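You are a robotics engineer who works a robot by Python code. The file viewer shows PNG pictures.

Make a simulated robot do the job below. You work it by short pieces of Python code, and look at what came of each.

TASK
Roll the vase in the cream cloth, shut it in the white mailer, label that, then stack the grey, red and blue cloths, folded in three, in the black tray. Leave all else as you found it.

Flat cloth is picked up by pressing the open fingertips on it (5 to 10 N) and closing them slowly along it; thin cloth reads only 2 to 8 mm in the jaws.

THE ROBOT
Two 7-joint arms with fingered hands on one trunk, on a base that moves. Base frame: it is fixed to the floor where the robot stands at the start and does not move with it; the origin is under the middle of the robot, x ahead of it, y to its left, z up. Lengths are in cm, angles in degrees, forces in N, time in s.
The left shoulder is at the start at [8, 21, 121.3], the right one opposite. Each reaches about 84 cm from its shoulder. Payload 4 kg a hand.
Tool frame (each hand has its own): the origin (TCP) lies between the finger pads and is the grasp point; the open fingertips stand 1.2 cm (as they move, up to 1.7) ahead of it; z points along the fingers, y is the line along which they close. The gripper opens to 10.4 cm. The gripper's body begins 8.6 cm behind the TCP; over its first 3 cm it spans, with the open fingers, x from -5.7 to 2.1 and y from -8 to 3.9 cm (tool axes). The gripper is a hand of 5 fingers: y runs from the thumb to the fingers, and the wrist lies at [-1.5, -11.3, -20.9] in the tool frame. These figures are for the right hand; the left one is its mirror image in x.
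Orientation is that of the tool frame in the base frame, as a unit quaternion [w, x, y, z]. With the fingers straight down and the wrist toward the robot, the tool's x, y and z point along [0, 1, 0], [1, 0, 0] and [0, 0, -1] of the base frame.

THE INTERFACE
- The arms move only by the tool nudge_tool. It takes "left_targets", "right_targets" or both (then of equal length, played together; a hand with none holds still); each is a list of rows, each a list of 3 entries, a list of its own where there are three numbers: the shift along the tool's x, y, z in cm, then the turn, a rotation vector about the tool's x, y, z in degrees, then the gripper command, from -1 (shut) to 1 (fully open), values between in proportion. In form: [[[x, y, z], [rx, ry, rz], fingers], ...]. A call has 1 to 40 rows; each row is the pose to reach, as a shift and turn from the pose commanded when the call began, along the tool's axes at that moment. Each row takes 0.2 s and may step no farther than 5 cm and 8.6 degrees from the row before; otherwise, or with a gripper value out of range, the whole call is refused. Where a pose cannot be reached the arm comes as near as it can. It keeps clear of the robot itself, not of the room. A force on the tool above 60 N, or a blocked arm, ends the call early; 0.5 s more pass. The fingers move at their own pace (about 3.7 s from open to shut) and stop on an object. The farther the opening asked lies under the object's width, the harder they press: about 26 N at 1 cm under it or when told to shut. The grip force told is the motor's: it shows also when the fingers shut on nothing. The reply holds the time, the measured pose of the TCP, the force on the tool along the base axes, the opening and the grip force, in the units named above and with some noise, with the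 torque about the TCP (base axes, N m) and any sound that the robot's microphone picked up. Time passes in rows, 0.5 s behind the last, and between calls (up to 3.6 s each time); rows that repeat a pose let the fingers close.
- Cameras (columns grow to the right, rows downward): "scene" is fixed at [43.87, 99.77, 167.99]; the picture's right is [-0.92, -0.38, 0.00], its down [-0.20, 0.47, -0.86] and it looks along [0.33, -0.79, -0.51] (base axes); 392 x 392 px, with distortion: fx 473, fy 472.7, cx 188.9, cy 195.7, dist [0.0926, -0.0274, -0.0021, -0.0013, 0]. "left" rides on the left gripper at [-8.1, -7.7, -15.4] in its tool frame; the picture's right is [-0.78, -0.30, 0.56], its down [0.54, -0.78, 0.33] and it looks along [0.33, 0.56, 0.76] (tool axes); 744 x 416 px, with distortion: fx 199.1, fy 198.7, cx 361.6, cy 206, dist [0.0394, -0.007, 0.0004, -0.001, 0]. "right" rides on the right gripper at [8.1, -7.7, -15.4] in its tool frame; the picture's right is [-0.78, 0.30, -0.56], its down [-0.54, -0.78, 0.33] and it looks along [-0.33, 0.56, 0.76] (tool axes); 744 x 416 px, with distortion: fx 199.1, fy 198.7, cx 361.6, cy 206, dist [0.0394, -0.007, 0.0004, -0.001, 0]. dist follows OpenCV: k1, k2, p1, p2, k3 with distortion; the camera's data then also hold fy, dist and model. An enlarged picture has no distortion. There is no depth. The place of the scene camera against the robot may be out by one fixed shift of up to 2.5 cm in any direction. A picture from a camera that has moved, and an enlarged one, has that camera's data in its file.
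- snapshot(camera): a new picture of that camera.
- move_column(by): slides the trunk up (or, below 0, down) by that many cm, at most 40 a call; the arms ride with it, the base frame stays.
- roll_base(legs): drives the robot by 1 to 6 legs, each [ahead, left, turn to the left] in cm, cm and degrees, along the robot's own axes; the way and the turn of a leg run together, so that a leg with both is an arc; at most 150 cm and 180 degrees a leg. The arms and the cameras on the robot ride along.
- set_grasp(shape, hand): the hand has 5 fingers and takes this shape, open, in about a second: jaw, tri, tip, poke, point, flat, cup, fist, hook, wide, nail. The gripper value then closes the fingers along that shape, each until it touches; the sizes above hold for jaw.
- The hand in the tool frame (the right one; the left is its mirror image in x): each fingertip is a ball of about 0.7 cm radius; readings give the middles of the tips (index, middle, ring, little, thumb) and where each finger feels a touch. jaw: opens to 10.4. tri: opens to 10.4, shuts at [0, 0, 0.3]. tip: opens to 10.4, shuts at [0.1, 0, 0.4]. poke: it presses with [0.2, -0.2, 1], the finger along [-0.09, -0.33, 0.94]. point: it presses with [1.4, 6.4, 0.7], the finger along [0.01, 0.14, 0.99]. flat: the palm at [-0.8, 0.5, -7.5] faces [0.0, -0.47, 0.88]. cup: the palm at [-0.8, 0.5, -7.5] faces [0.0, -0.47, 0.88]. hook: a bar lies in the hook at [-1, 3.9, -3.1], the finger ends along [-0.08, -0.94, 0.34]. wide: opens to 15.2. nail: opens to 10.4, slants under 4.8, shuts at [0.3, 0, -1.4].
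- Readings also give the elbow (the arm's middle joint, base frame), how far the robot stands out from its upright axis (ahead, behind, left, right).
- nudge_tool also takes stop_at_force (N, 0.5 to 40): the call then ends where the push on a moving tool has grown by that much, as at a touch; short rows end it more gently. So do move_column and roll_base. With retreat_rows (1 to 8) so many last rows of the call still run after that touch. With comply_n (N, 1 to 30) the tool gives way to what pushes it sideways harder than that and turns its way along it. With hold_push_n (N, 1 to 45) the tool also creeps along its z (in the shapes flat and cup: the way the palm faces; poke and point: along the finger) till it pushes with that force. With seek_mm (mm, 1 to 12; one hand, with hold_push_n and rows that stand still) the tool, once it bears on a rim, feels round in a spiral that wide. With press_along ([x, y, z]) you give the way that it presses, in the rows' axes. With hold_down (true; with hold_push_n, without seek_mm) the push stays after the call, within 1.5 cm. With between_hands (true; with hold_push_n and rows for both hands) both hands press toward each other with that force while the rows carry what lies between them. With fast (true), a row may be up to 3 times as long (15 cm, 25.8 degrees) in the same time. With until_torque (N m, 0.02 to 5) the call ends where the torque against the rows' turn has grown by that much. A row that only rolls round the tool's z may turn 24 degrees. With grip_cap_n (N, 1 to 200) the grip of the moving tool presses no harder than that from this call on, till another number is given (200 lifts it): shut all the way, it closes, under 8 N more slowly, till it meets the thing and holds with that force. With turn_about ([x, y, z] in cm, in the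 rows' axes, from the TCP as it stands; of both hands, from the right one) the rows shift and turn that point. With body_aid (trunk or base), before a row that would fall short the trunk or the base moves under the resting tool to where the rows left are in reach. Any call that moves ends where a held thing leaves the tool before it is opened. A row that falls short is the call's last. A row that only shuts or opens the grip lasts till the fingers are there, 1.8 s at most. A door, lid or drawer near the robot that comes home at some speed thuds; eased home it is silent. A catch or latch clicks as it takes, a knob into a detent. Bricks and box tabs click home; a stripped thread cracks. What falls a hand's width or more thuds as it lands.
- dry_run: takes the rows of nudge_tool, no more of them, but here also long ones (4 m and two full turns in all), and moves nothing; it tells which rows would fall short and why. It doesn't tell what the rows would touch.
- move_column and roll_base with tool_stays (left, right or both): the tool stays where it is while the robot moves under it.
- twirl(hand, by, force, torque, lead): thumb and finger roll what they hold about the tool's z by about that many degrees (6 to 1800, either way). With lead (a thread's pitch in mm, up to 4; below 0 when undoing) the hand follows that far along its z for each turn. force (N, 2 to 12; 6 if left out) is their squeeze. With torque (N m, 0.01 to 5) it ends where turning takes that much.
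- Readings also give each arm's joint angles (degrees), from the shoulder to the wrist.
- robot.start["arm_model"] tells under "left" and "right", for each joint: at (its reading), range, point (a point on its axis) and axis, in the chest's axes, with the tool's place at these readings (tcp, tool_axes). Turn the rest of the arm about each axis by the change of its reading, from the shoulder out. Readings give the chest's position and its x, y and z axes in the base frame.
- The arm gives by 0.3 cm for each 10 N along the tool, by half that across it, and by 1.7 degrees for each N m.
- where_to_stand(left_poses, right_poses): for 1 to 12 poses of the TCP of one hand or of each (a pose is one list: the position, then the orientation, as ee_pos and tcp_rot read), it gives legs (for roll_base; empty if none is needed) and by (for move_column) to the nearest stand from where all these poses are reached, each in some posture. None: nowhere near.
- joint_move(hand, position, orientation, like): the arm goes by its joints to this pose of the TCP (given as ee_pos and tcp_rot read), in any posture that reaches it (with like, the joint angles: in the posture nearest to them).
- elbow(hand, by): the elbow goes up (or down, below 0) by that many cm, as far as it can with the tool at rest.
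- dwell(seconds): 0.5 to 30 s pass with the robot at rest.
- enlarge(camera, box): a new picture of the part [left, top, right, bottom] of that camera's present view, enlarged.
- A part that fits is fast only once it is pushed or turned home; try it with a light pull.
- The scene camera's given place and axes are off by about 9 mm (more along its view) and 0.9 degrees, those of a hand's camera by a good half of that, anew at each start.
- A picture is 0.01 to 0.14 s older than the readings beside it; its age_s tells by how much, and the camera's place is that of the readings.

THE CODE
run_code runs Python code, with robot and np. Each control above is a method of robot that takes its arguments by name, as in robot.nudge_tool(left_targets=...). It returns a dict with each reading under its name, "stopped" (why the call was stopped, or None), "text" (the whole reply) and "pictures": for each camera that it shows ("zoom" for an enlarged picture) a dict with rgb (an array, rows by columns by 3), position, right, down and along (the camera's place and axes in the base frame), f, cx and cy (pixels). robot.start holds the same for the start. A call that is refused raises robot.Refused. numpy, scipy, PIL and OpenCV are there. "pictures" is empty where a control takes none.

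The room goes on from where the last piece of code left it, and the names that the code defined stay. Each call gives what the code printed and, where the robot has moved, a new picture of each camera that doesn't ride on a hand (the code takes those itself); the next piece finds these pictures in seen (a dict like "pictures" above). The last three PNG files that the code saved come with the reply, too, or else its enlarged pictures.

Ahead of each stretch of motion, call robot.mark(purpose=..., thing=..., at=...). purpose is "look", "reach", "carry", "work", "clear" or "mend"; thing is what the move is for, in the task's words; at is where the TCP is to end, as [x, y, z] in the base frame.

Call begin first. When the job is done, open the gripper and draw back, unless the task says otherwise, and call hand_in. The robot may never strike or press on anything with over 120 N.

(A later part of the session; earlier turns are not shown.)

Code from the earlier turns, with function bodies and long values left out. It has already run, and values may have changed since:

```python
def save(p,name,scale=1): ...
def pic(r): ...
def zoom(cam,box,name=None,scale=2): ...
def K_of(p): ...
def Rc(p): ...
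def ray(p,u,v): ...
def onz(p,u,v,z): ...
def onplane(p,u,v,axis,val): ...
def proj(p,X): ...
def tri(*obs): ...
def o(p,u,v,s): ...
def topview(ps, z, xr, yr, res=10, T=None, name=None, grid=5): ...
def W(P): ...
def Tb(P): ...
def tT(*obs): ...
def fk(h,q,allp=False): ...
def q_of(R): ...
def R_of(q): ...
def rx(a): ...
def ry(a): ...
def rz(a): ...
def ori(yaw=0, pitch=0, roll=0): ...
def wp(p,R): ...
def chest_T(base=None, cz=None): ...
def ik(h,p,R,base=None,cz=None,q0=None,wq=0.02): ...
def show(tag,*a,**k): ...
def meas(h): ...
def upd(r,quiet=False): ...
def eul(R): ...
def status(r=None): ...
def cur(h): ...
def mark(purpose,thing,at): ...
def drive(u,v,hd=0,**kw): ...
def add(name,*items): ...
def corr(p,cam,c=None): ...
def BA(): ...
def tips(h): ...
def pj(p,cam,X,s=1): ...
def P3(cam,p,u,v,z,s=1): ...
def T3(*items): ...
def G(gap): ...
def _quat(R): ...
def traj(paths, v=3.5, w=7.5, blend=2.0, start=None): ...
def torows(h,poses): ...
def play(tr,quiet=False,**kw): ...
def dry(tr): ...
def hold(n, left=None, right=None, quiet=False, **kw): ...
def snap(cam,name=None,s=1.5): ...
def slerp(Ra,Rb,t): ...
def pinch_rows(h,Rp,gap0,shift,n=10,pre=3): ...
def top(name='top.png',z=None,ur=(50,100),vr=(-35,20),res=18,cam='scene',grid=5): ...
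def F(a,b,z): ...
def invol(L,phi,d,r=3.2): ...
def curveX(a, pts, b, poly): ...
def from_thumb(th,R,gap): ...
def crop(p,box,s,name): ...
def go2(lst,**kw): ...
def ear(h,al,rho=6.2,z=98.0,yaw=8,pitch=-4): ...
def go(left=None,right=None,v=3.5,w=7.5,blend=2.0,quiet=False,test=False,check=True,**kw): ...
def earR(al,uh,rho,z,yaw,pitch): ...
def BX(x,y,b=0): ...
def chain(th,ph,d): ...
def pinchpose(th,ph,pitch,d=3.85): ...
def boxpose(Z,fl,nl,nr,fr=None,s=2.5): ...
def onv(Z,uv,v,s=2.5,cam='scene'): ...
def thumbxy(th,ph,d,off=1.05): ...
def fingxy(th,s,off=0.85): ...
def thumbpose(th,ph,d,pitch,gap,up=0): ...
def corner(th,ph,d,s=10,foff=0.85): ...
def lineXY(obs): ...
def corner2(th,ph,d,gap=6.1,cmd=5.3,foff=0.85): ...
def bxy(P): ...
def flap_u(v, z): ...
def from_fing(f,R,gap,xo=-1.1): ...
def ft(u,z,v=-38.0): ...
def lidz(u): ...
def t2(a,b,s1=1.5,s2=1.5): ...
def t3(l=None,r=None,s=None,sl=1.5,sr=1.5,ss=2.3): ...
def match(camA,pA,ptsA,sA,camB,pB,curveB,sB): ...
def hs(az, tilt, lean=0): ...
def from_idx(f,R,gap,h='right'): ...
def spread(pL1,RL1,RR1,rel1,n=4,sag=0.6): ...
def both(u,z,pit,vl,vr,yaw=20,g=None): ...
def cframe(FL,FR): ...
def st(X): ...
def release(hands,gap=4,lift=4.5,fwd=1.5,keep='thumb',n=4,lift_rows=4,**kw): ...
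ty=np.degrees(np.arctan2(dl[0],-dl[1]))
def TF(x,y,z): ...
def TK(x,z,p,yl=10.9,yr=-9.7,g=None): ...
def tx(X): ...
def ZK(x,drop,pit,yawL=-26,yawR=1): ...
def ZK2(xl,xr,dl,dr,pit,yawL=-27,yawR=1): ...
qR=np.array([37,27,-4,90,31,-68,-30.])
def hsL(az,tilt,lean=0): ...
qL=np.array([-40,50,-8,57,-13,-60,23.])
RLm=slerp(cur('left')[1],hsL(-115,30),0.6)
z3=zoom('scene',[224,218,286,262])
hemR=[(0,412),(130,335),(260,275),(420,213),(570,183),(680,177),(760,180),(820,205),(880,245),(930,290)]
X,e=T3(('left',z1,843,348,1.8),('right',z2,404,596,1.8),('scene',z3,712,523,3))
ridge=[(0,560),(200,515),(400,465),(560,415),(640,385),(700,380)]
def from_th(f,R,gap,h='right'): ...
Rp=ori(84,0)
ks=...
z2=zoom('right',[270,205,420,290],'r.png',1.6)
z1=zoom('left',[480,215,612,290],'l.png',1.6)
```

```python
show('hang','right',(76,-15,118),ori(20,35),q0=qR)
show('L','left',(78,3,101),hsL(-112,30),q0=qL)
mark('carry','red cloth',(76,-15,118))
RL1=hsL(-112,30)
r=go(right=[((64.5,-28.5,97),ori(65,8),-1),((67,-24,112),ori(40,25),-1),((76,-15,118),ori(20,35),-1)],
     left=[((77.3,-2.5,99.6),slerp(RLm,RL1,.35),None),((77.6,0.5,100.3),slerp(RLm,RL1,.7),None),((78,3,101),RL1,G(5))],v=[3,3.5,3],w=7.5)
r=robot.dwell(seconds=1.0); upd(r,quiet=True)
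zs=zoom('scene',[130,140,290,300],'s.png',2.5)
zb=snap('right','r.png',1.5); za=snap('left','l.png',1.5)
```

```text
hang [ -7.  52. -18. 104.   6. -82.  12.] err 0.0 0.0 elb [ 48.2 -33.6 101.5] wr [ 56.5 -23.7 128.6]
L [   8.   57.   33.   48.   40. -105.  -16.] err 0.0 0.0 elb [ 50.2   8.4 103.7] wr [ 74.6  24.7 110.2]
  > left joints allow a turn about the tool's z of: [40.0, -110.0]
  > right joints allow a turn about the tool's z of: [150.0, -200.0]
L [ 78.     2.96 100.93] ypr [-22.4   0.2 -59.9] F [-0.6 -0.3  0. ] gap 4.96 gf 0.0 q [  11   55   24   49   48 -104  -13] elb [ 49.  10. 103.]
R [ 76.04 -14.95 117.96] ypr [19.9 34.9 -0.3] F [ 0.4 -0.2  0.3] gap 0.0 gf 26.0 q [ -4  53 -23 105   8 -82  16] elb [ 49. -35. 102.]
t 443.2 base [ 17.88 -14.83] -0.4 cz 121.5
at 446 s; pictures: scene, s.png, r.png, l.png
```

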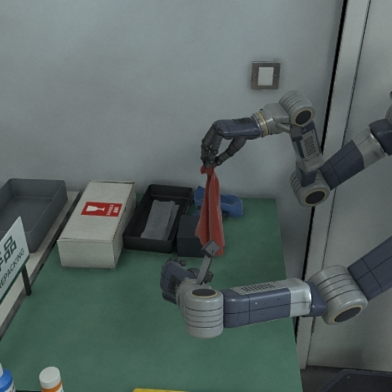

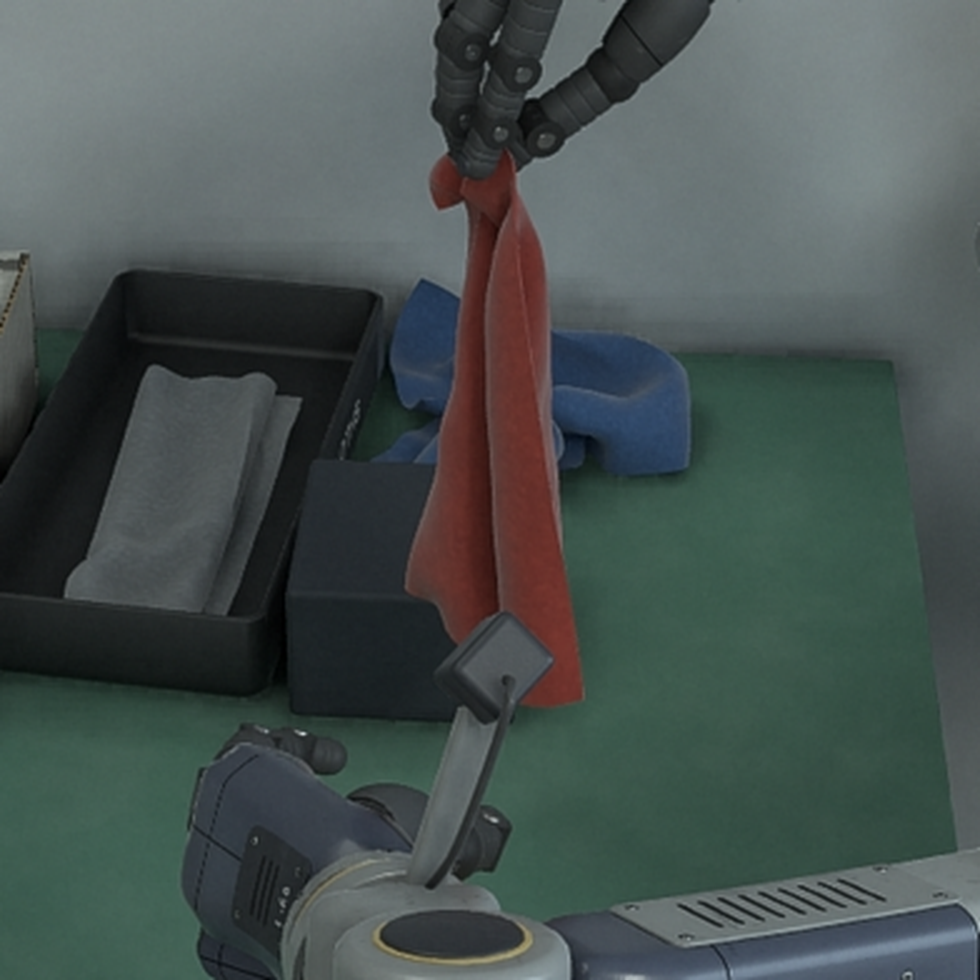

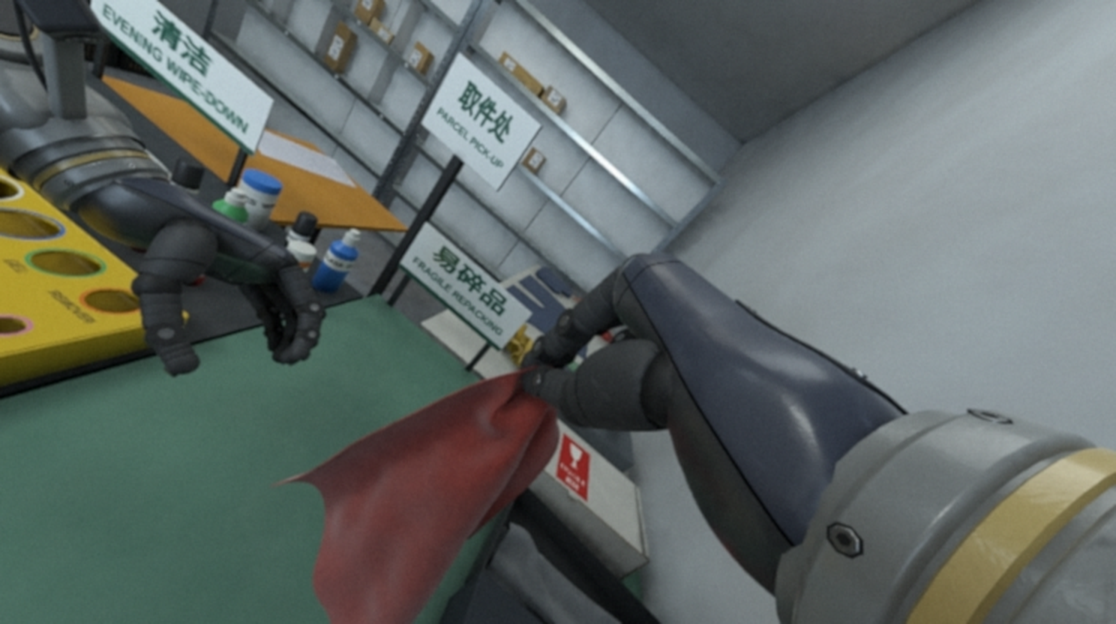

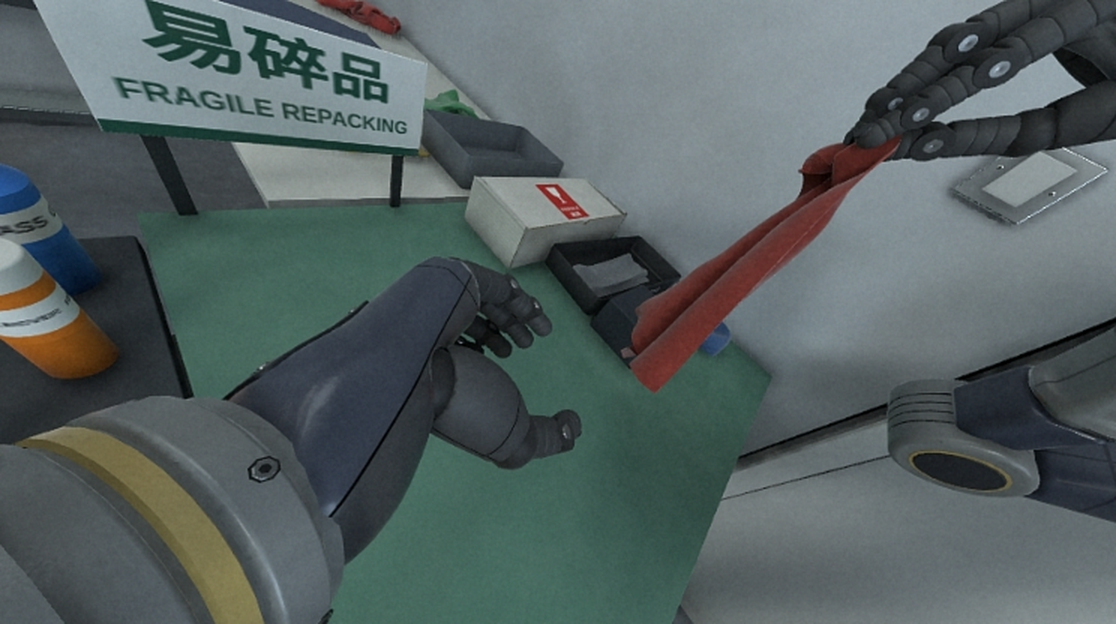

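```python
z2=zoom('right',[170,230,390,416],'r.png',1.7)
z1=zoom('left',[400,70,620,280],'l.png',2)
z3=zoom('scene',[180,160,245,260],'s.png',2.5)
```

```text
at 447 s; pictures: r.png, l.png, s.png
```

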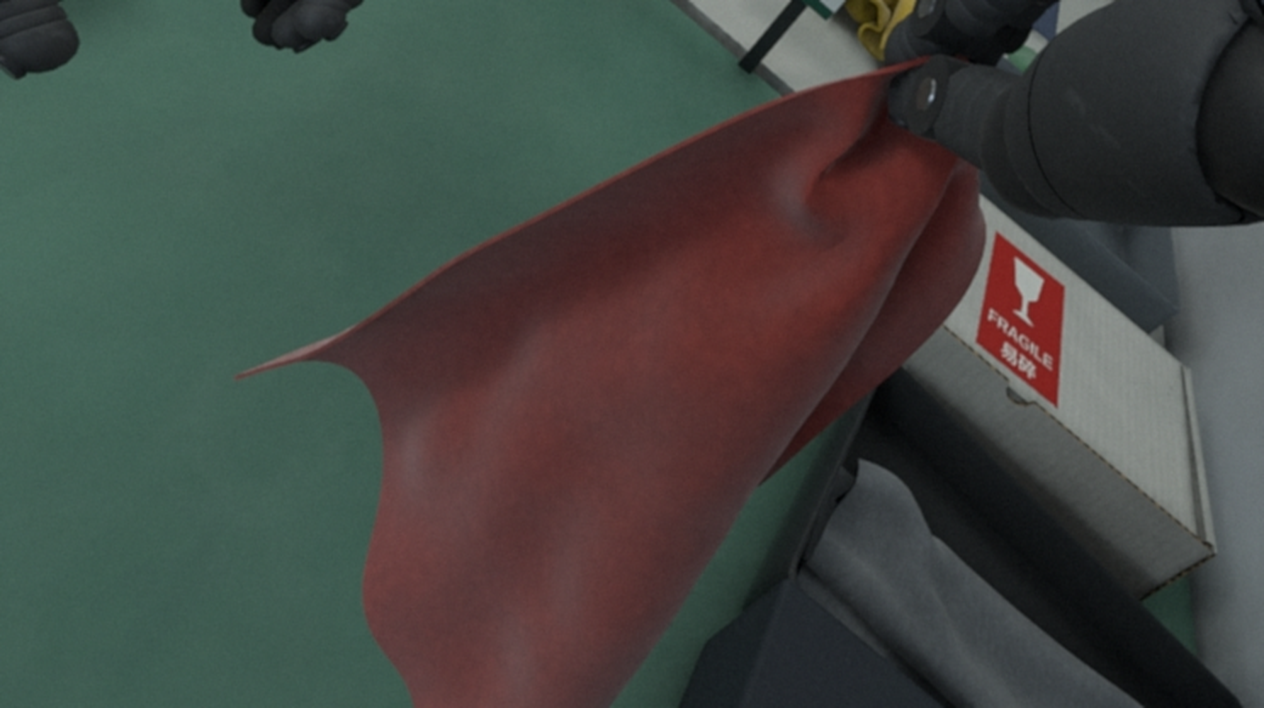

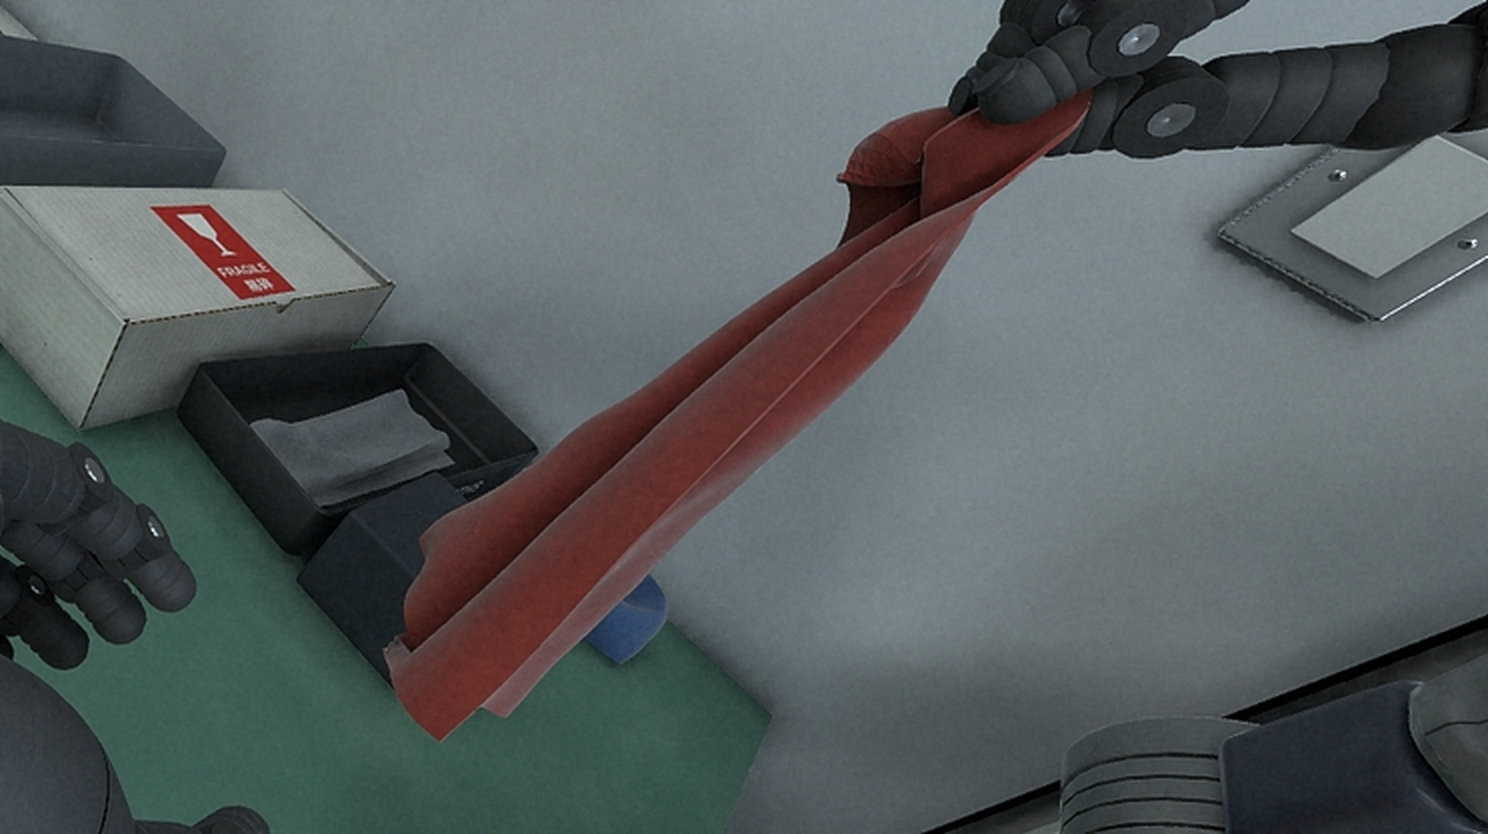

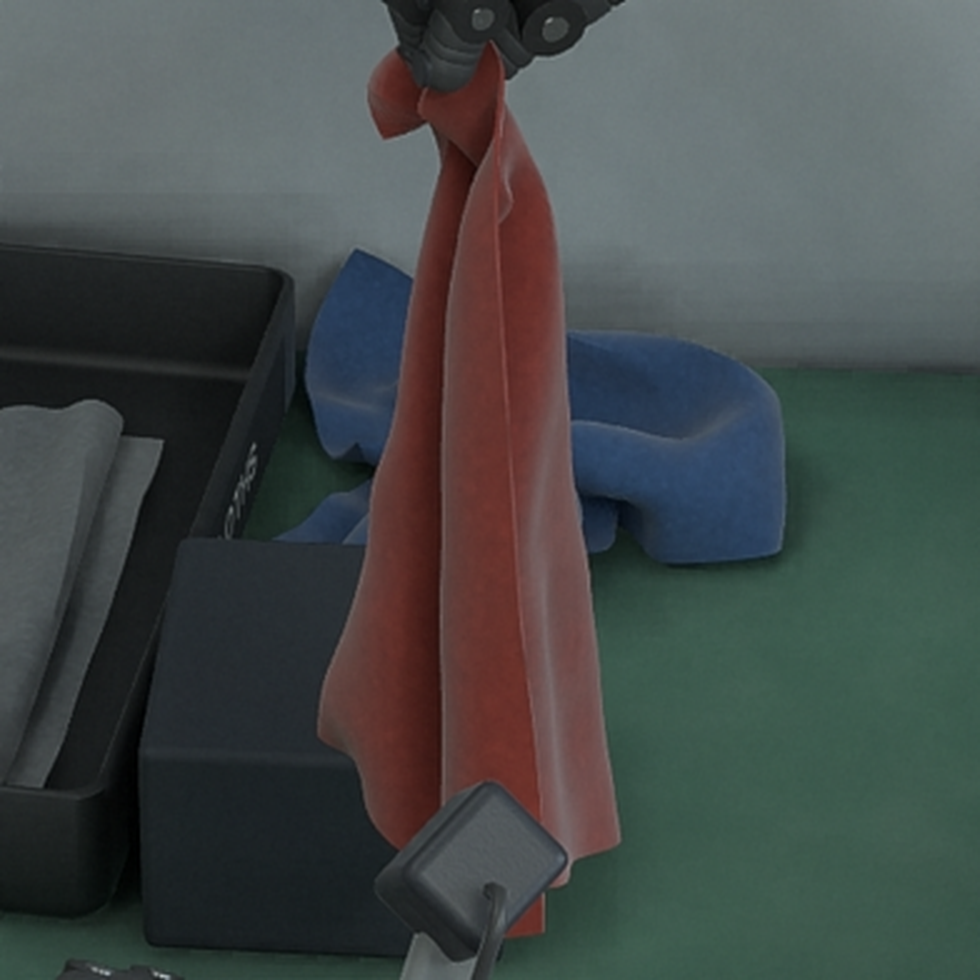

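```python
z2=zoom('right',[170,230,390,416],'r.png',1.7)
z1=zoom('left',[400,70,620,280],'l.png',2)
z3=zoom('scene',[180,160,245,260],'s.png',2.5)
```

```text
at 447 s; pictures: r.png, l.png, s.png
```

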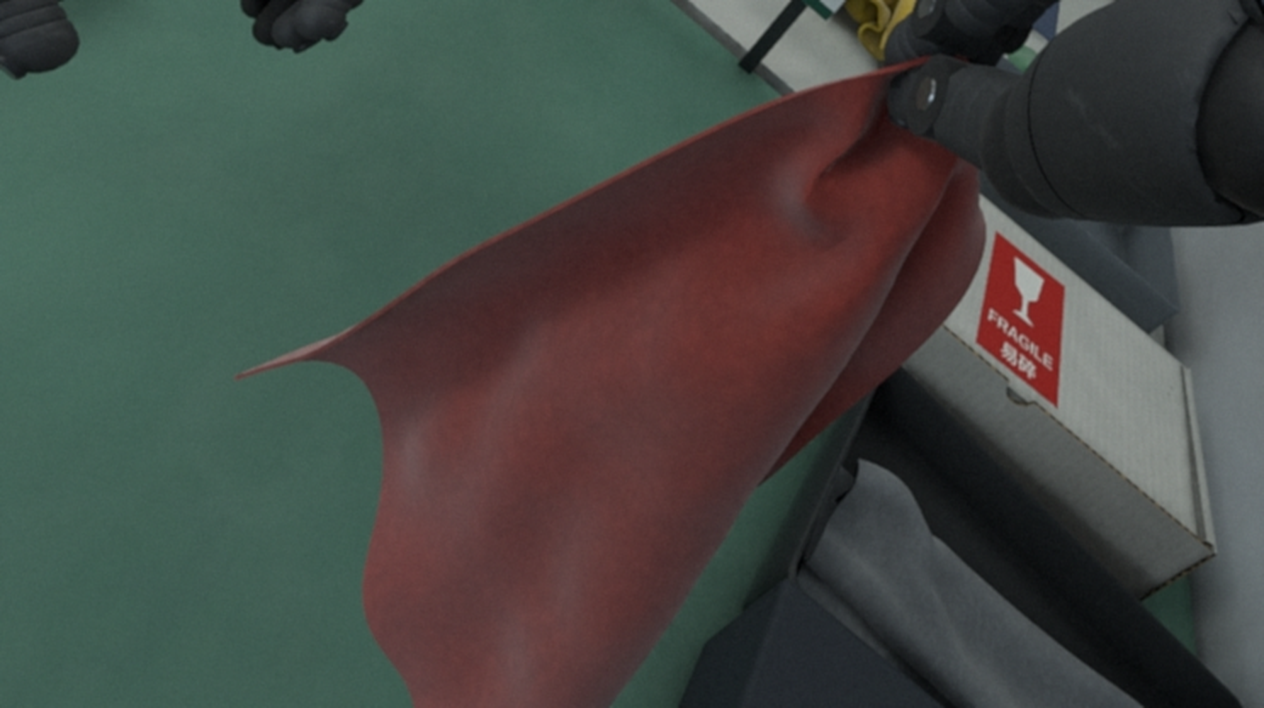

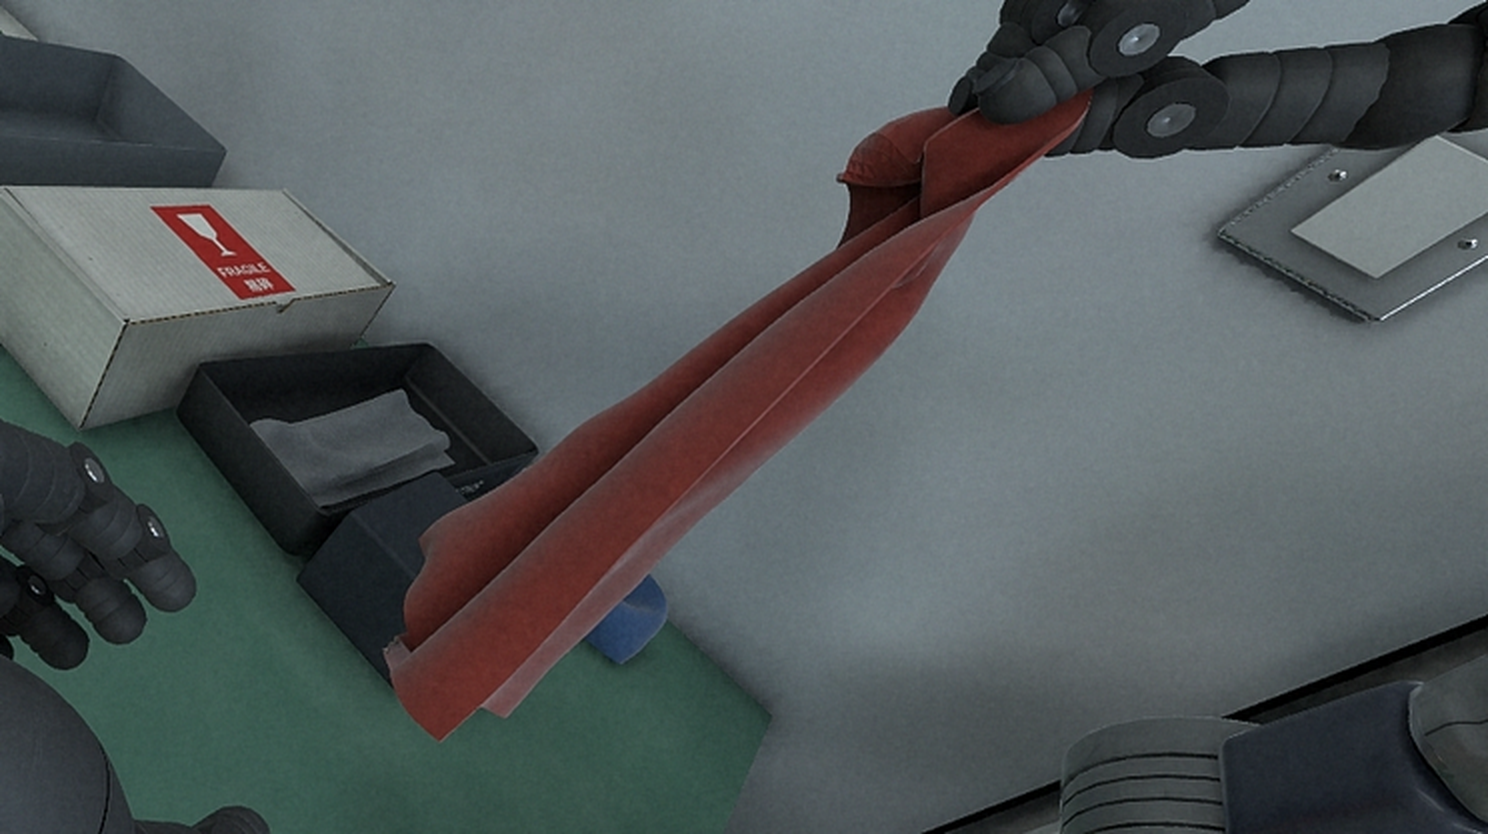

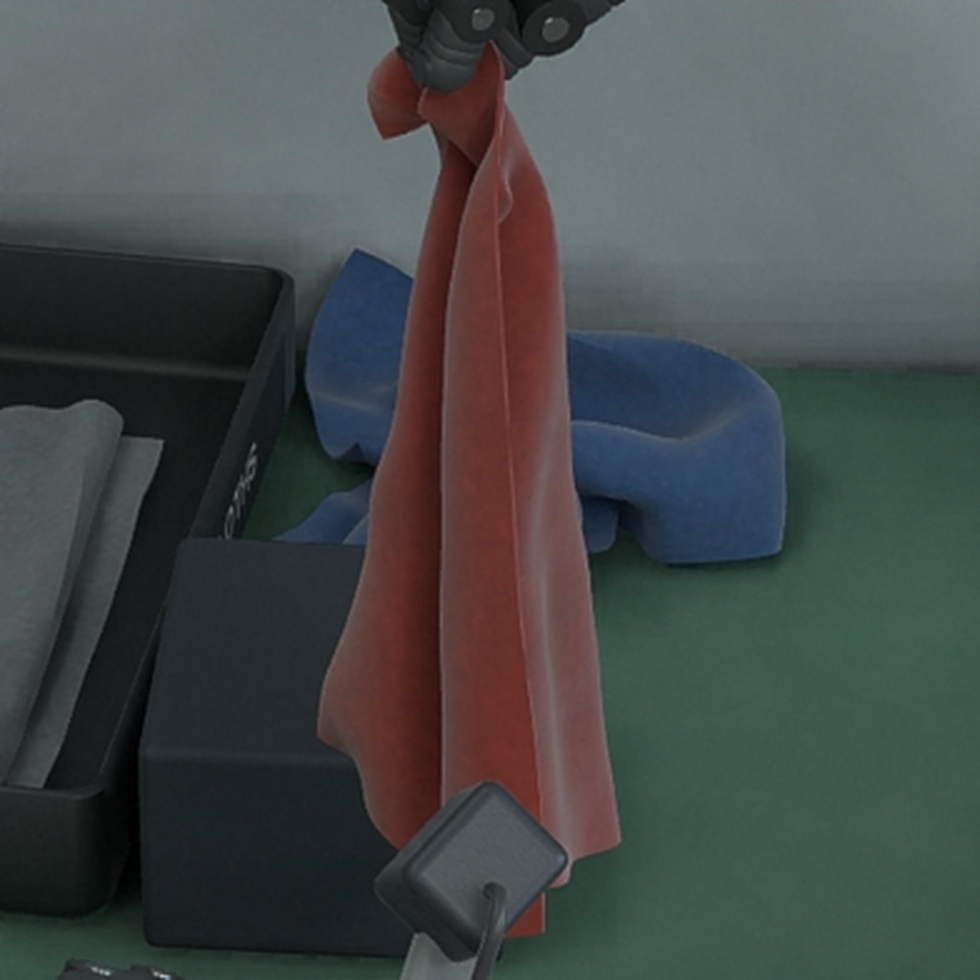

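```python
X,e=T3(('left',z1,440,741,2),('right',z2,237,378,1.7),('scene',z3,545,933,2.5)); print('C',X.round(2),e)
X,e=T3(('left',z1,440,741,2),('right',z2,237,378,1.7)); print('C lr',X.round(2),e); Cc=X
hem=[(237,378),(300,353),(355,327),(410,291),(470,253),(560,207),(650,158),(720,125),(790,96),(900,68)]
print('hem'); H=match('left',z1,[(480,703),(520,667),(580,605),(660,520),(740,435),(820,355),(900,280)],2,'right',z2,hem,1.7)
low=[(237,378),(280,365),(320,360),(350,368),(372,392),(383,440),(380,510),(365,580),(368,620),(400,670),(412,708)]
print('lower edge'); Lo=match('left',z1,[(420,722),(400,700),(392,680),(400,662),(410,650)],2,'right',z2,low,1.7)
X,e=T3(('left',z1,508,715,2),('scene',z3,621,843,2.5)); print('far tip',X.round(2),e)
X,e=T3(('left',z1,421,538,2),('scene',z3,319,735,2.5)); print('B',X.round(2),e)
X,e=T3(('left',z1,838,178,2),('scene',z3,383,137,2.5)); print('D',X.round(2),e)
print(np.linalg.norm(Cc-cur('right')[0]), tips('right').round(1))
```

```text
C [73.16 -6.42 98.35] [0.16, 0.06, 0.11]
C lr [73.17 -6.43 98.42] [0.11, 0.11]
hem
(480, 703) [([73.4, -7.2, 100.0], 0.0)]
(520, 667) [([73.5, -7.8, 101.6], 0.03)]
(580, 605) [([73.8, -8.5, 104.0], 0.01)]
(660, 520) [([74.2, -9.4, 107.0], 0.03)]
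(740, 435) [([74.5, -10.4, 109.6], 0.01)]
(820, 355) [([74.8, -11.2, 111.9], 0.03)]
(900, 280) [([74.9, -12.0, 114.0], 0.01)]
lower edge
(420, 722) [([74.1, -6.8, 98.1], 0.02), ([73.9, -12.8, 93.0], 0.0), ([73.8, -15.0, 91.2], 0.0), ([73.8, -16.5, 90.0], 0.01)]
(400, 700) [([75.0, -7.4, 97.6], 0.02), ([75.0, -11.5, 94.1], 0.02)]
(392, 680) [([75.7, -8.7, 96.8], 0.01), ([75.7, -9.5, 96.2], 0.0)]
(400, 662) []
(410, 650) []
far tip [ 71.45 -19.16  91.77] [0.18, 0.18]
B [ 79.09 -13.    99.07] [0.02, 0.02]
D [ 77.89 -15.76 114.79] [0.13, 0.13]
21.55910639792146 [[ 76.3 -14.3 117.8]
 [ 76.8 -15.4 117.6]
 [ 76.9 -17.5 117.9]
 [ 76.9 -19.2 119.1]
 [ 75.8 -14.9 117.3]]
at 447 s; pictures: none, as the robot has not moved
```

```python
hh=np.array([0.11,-0.37,0.92]); hh/=np.linalg.norm(hh)
def Rhem(hh,az):
    x=-hh; d=np.array([np.cos(np.radians(az)),np.sin(np.radians(az)),0]); z=d-x*(d@x); z/=np.linalg.norm(z); return np.c_[x,np.cross(z,x),z]
RLg=Rhem(hh,-42); print(RLg.round(2))
pin=np.array([74.5,-7.85,100.05])      # pinch point on the cloth
tcp=pin-RLg[:,2]*0.35
show('L grasp','left',tcp,RLg,q0=np.array([11,55,24,49,48,-104,-13.]))
pre=tcp-RLg[:,2]*4.5
mark('reach','red cloth',tcp)
r=go(left=[(pre+[0.5,1.0,0],slerp(RL1,RLg,0.92),G(3.4)),(tcp,RLg,G(3.0))],v=[3,1.6],w=7.5,blend=2)
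print(tips('left').round(1))
z2=zoom('right',[120,230,340,416],'r.png',1.6)
z1=zoom('left',[300,170,480,330],'l.png',1.6)
z3=zoom('scene',[185,200,255,270],'s.png',2.2)
```

```text
[[-0.11  0.65  0.75]
 [ 0.37  0.73 -0.58]
 [-0.92  0.21 -0.32]]
L grasp [-20.   2.  -1. 107. -38. -33. 104.] err 0.0 0.0 elb [25.1  6.7 91.4] wr [ 51.   -3.2 103.1]
  > left joints allow a turn about the tool's z of: [330.0, -140.0]
L [ 74.17  -7.65 100.06] ypr [ 16.5  33.7 -67.2] F [ 1.5 -0.5  0.6] gap 3.08 gf 0.0 q [-37   2  16 108 -38 -32 104] elb [25.  6. 92.]
R [ 76.05 -15.01 117.94] ypr [19.8 34.9 -0.2] F [ 0.3 -0.3  0.3] gap 0.0 gf 25.7 q [ -4  53 -23 104   8 -82  16] elb [ 49. -35. 102.]
t 450.6 base [ 17.88 -14.83] -0.4 cz 121.5
[[ 76.   -6.5 101. ]
 [ 75.8  -5.9  99.4]
 [ 75.3  -5.   98. ]
 [ 74.3  -3.6  97.1]
 [ 72.8  -9.4  99.5]]
at 451 s; pictures: scene, r.png, l.png, s.png
```

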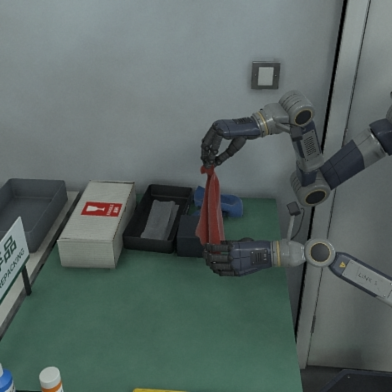

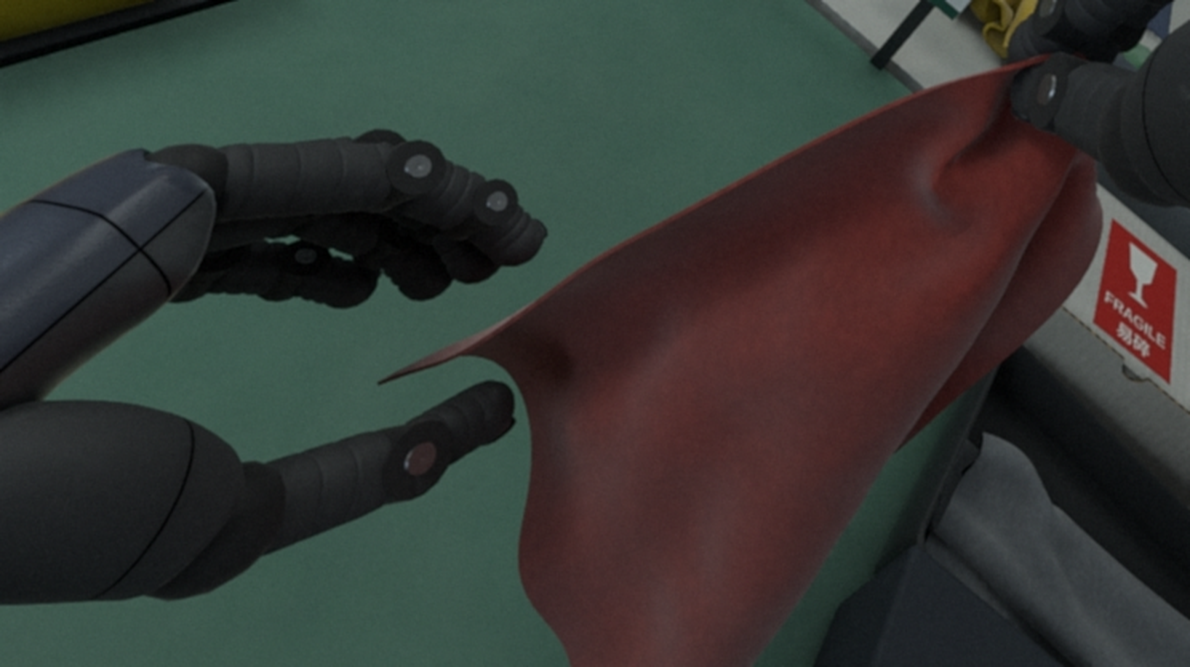

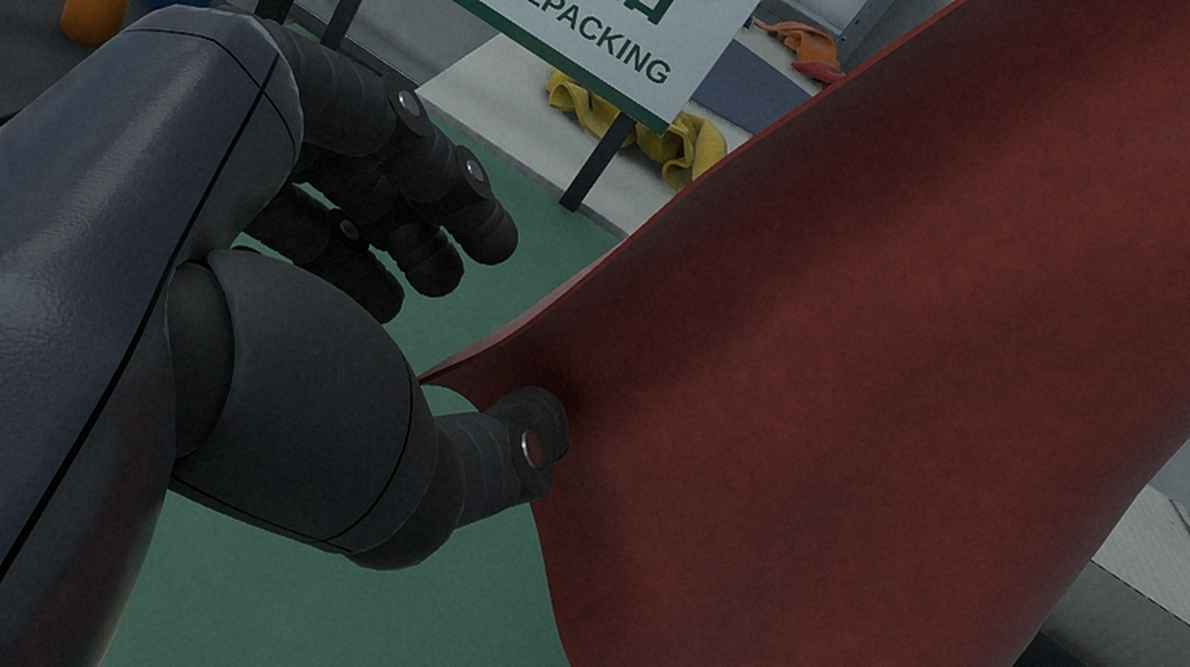

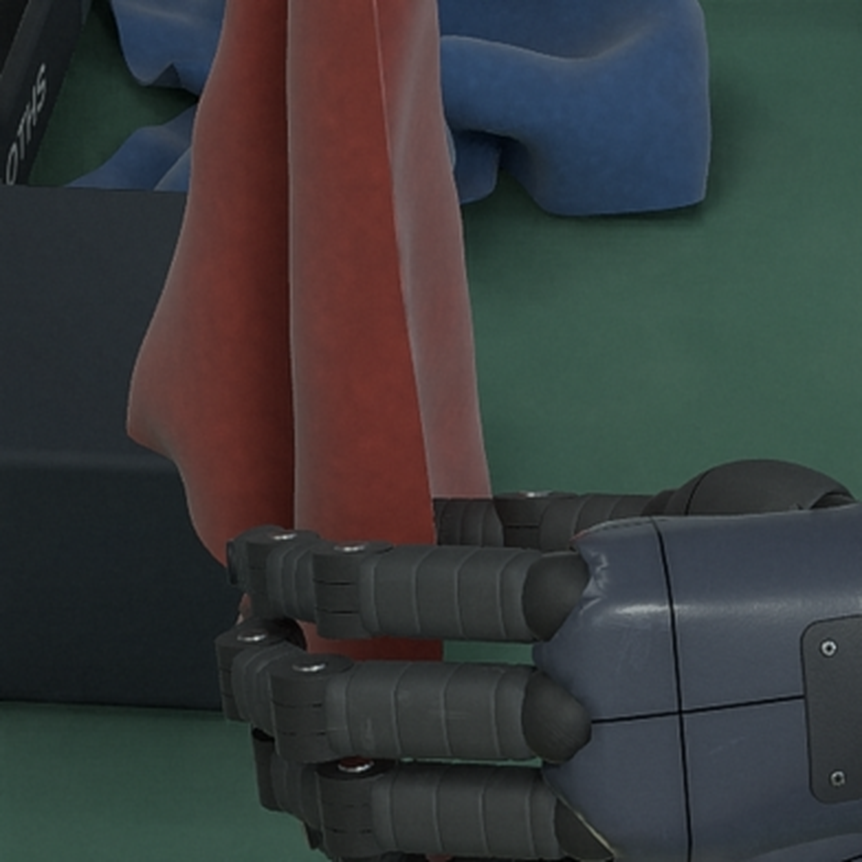

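```python
p,R=cur('left'); p2=p+R[:,2]*0.15+R[:,0]*0.1
r=play({'left':[(p+(p2-p)*i/5,R,G(3.0*(1-i/5)) if i<5 else -1) for i in range(1,6)]+[(p2,R,-1)]*3})
print(tips('left').round(1), np.linalg.norm(cur('left')[0]-cur('right')[0]))
z2=zoom('right',[120,230,340,416],'r.png',1.6)
z1=zoom('left',[300,170,480,330],'l.png',1.6)
```

```text
> left joints allow a turn about the tool's z of: [330.0, -150.0]
L [74.25 -7.64 99.96] ypr [ 16.5  33.7 -67.2] F [ 1.3 -0.1  0. ] gap 0.14 gf 25.9 q [-37   2  17 107 -38 -32 104] elb [25.  6. 92.]
R [ 76.05 -15.01 117.94] ypr [19.8 34.9 -0.2] F [ 0.3 -0.3  0.1] gap 0.0 gf 26.2 q [ -4  53 -23 104   8 -82  16] elb [ 49. -35. 102.]
t 454.5 base [ 17.88 -14.83] -0.4 cz 121.5
[[ 75.2  -7.6 100.9]
 [ 74.4  -7.   99. ]
 [ 74.3  -6.3  97.5]
 [ 73.3  -4.9  96.5]
 [ 74.3  -7.4 100.1]] 19.475351159769602
at 456 s; pictures: scene, r.png, l.png
```

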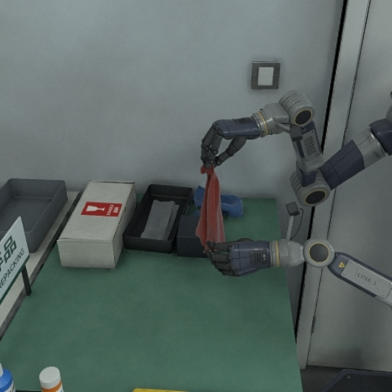

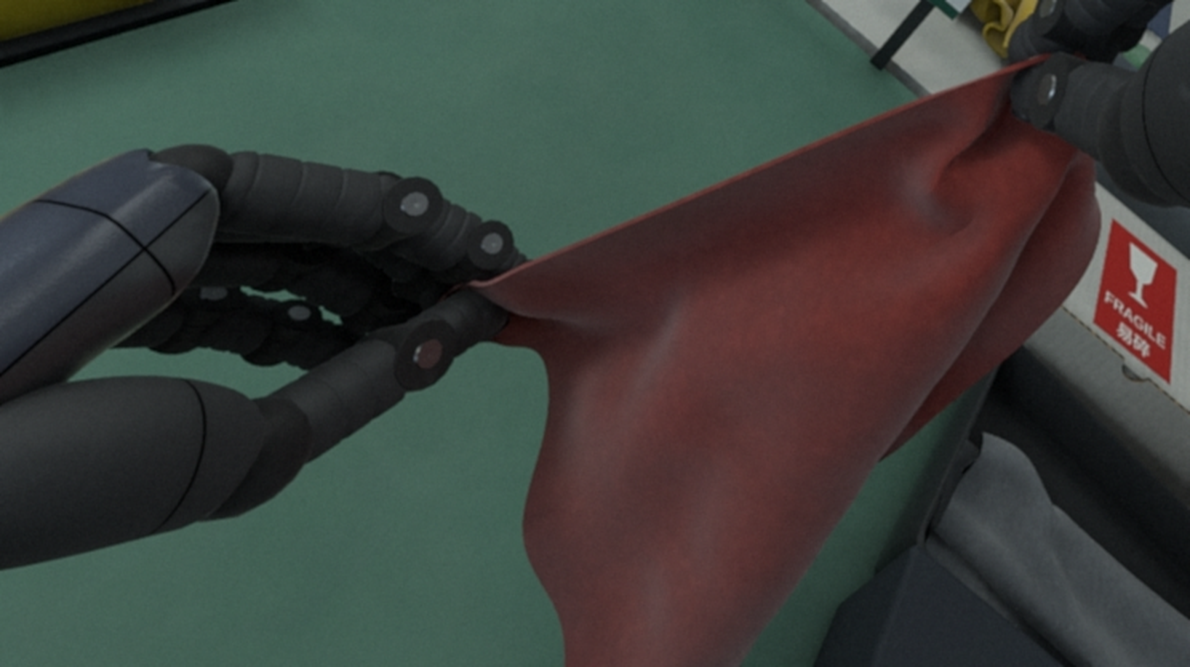

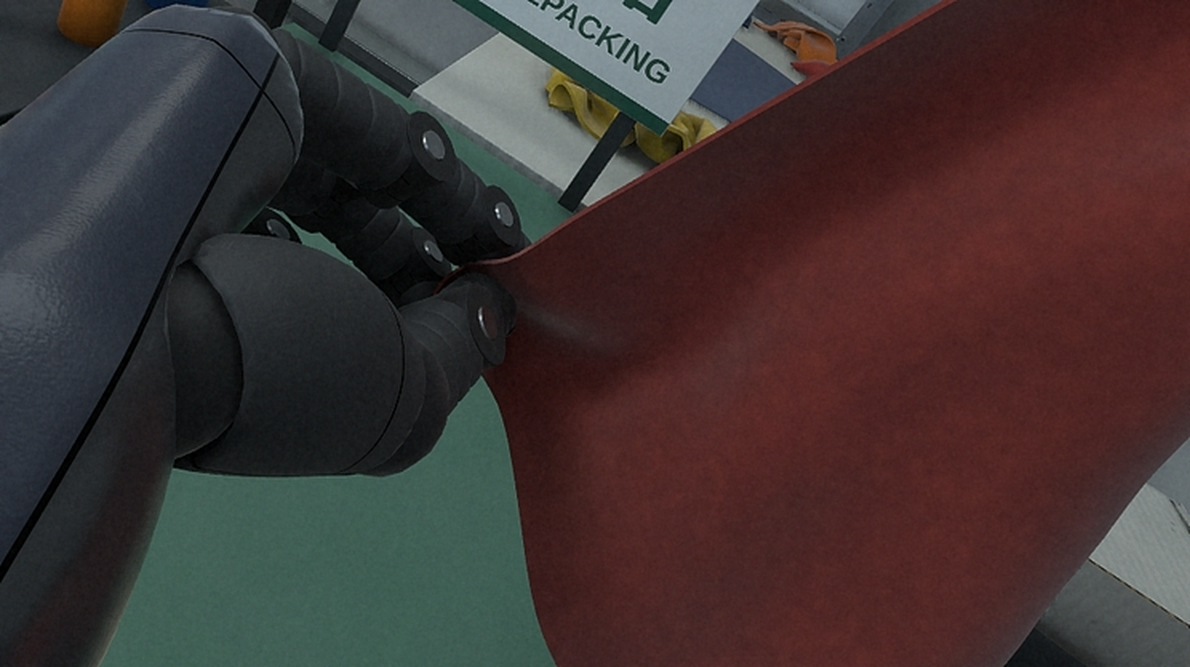

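```python
def spreadR(pR1,RL1,RR1,rel1,n=5,sag=0.7):
    pL0,RL0=cur('left'); pR0,RR0=cur('right'); a=pL0-pR0; rel1=np.array(rel1,float); la,lb=np.linalg.norm(a),np.linalg.norm(rel1); L=[];R=[]
    om=np.arccos(a@rel1/la/lb)
    for i in range(1,n+1):
        f=i/n; d=(np.sin((1-f)*om)*a/la+np.sin(f*om)*rel1/lb)/np.sin(om)*(la+(lb-la)*f-sag*np.sin(np.pi*f))
        p=pR0+(np.array(pR1)-pR0)*np.array([f,f,f*f]); R.append((p,slerp(RR0,RR1,f),None)); L.append((p+d,slerp(RL0,RL1,f),None))
    return L,R
L,Rr=spreadR((75,-32,113),ori(ty-18,24),ori(ty+8,24),rz(ty)@np.array([0,19.0,0]))
mark('work','red cloth',(75,-32,113))
r=go(left=L,right=Rr,v=3,w=7)
zs=zoom('scene',[160,130,280,270],'s.png',2.3)
zb=snap('right','r.png',1.5); za=snap('left','l.png',1.5)
```

```text
> left joints allow a turn about the tool's z of: [180.0, -160.0]
  > right joints allow a turn about the tool's z of: [170.0, -210.0]
L [ 77.03 -13.12 112.91] ypr [-24.2  24.2  -0.2] F [ 1.3  0.9 -0.6] gap 0.0 gf 25.7 q [-18  50   2  99   6 -88  -5] elb [ 47.  -1. 101.]
R [ 75.07 -31.94 113.  ] ypr [ 1.7 24.1 -0.3] F [0.7 0.7 1.3] gap 0.0 gf 25.8 q [ 11  48 -18 111   7 -95  11] elb [ 46. -40. 100.]
t 459.7 base [ 17.88 -14.83] -0.4 cz 121.43
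at 461 s; pictures: scene, s.png, r.png, l.png
```

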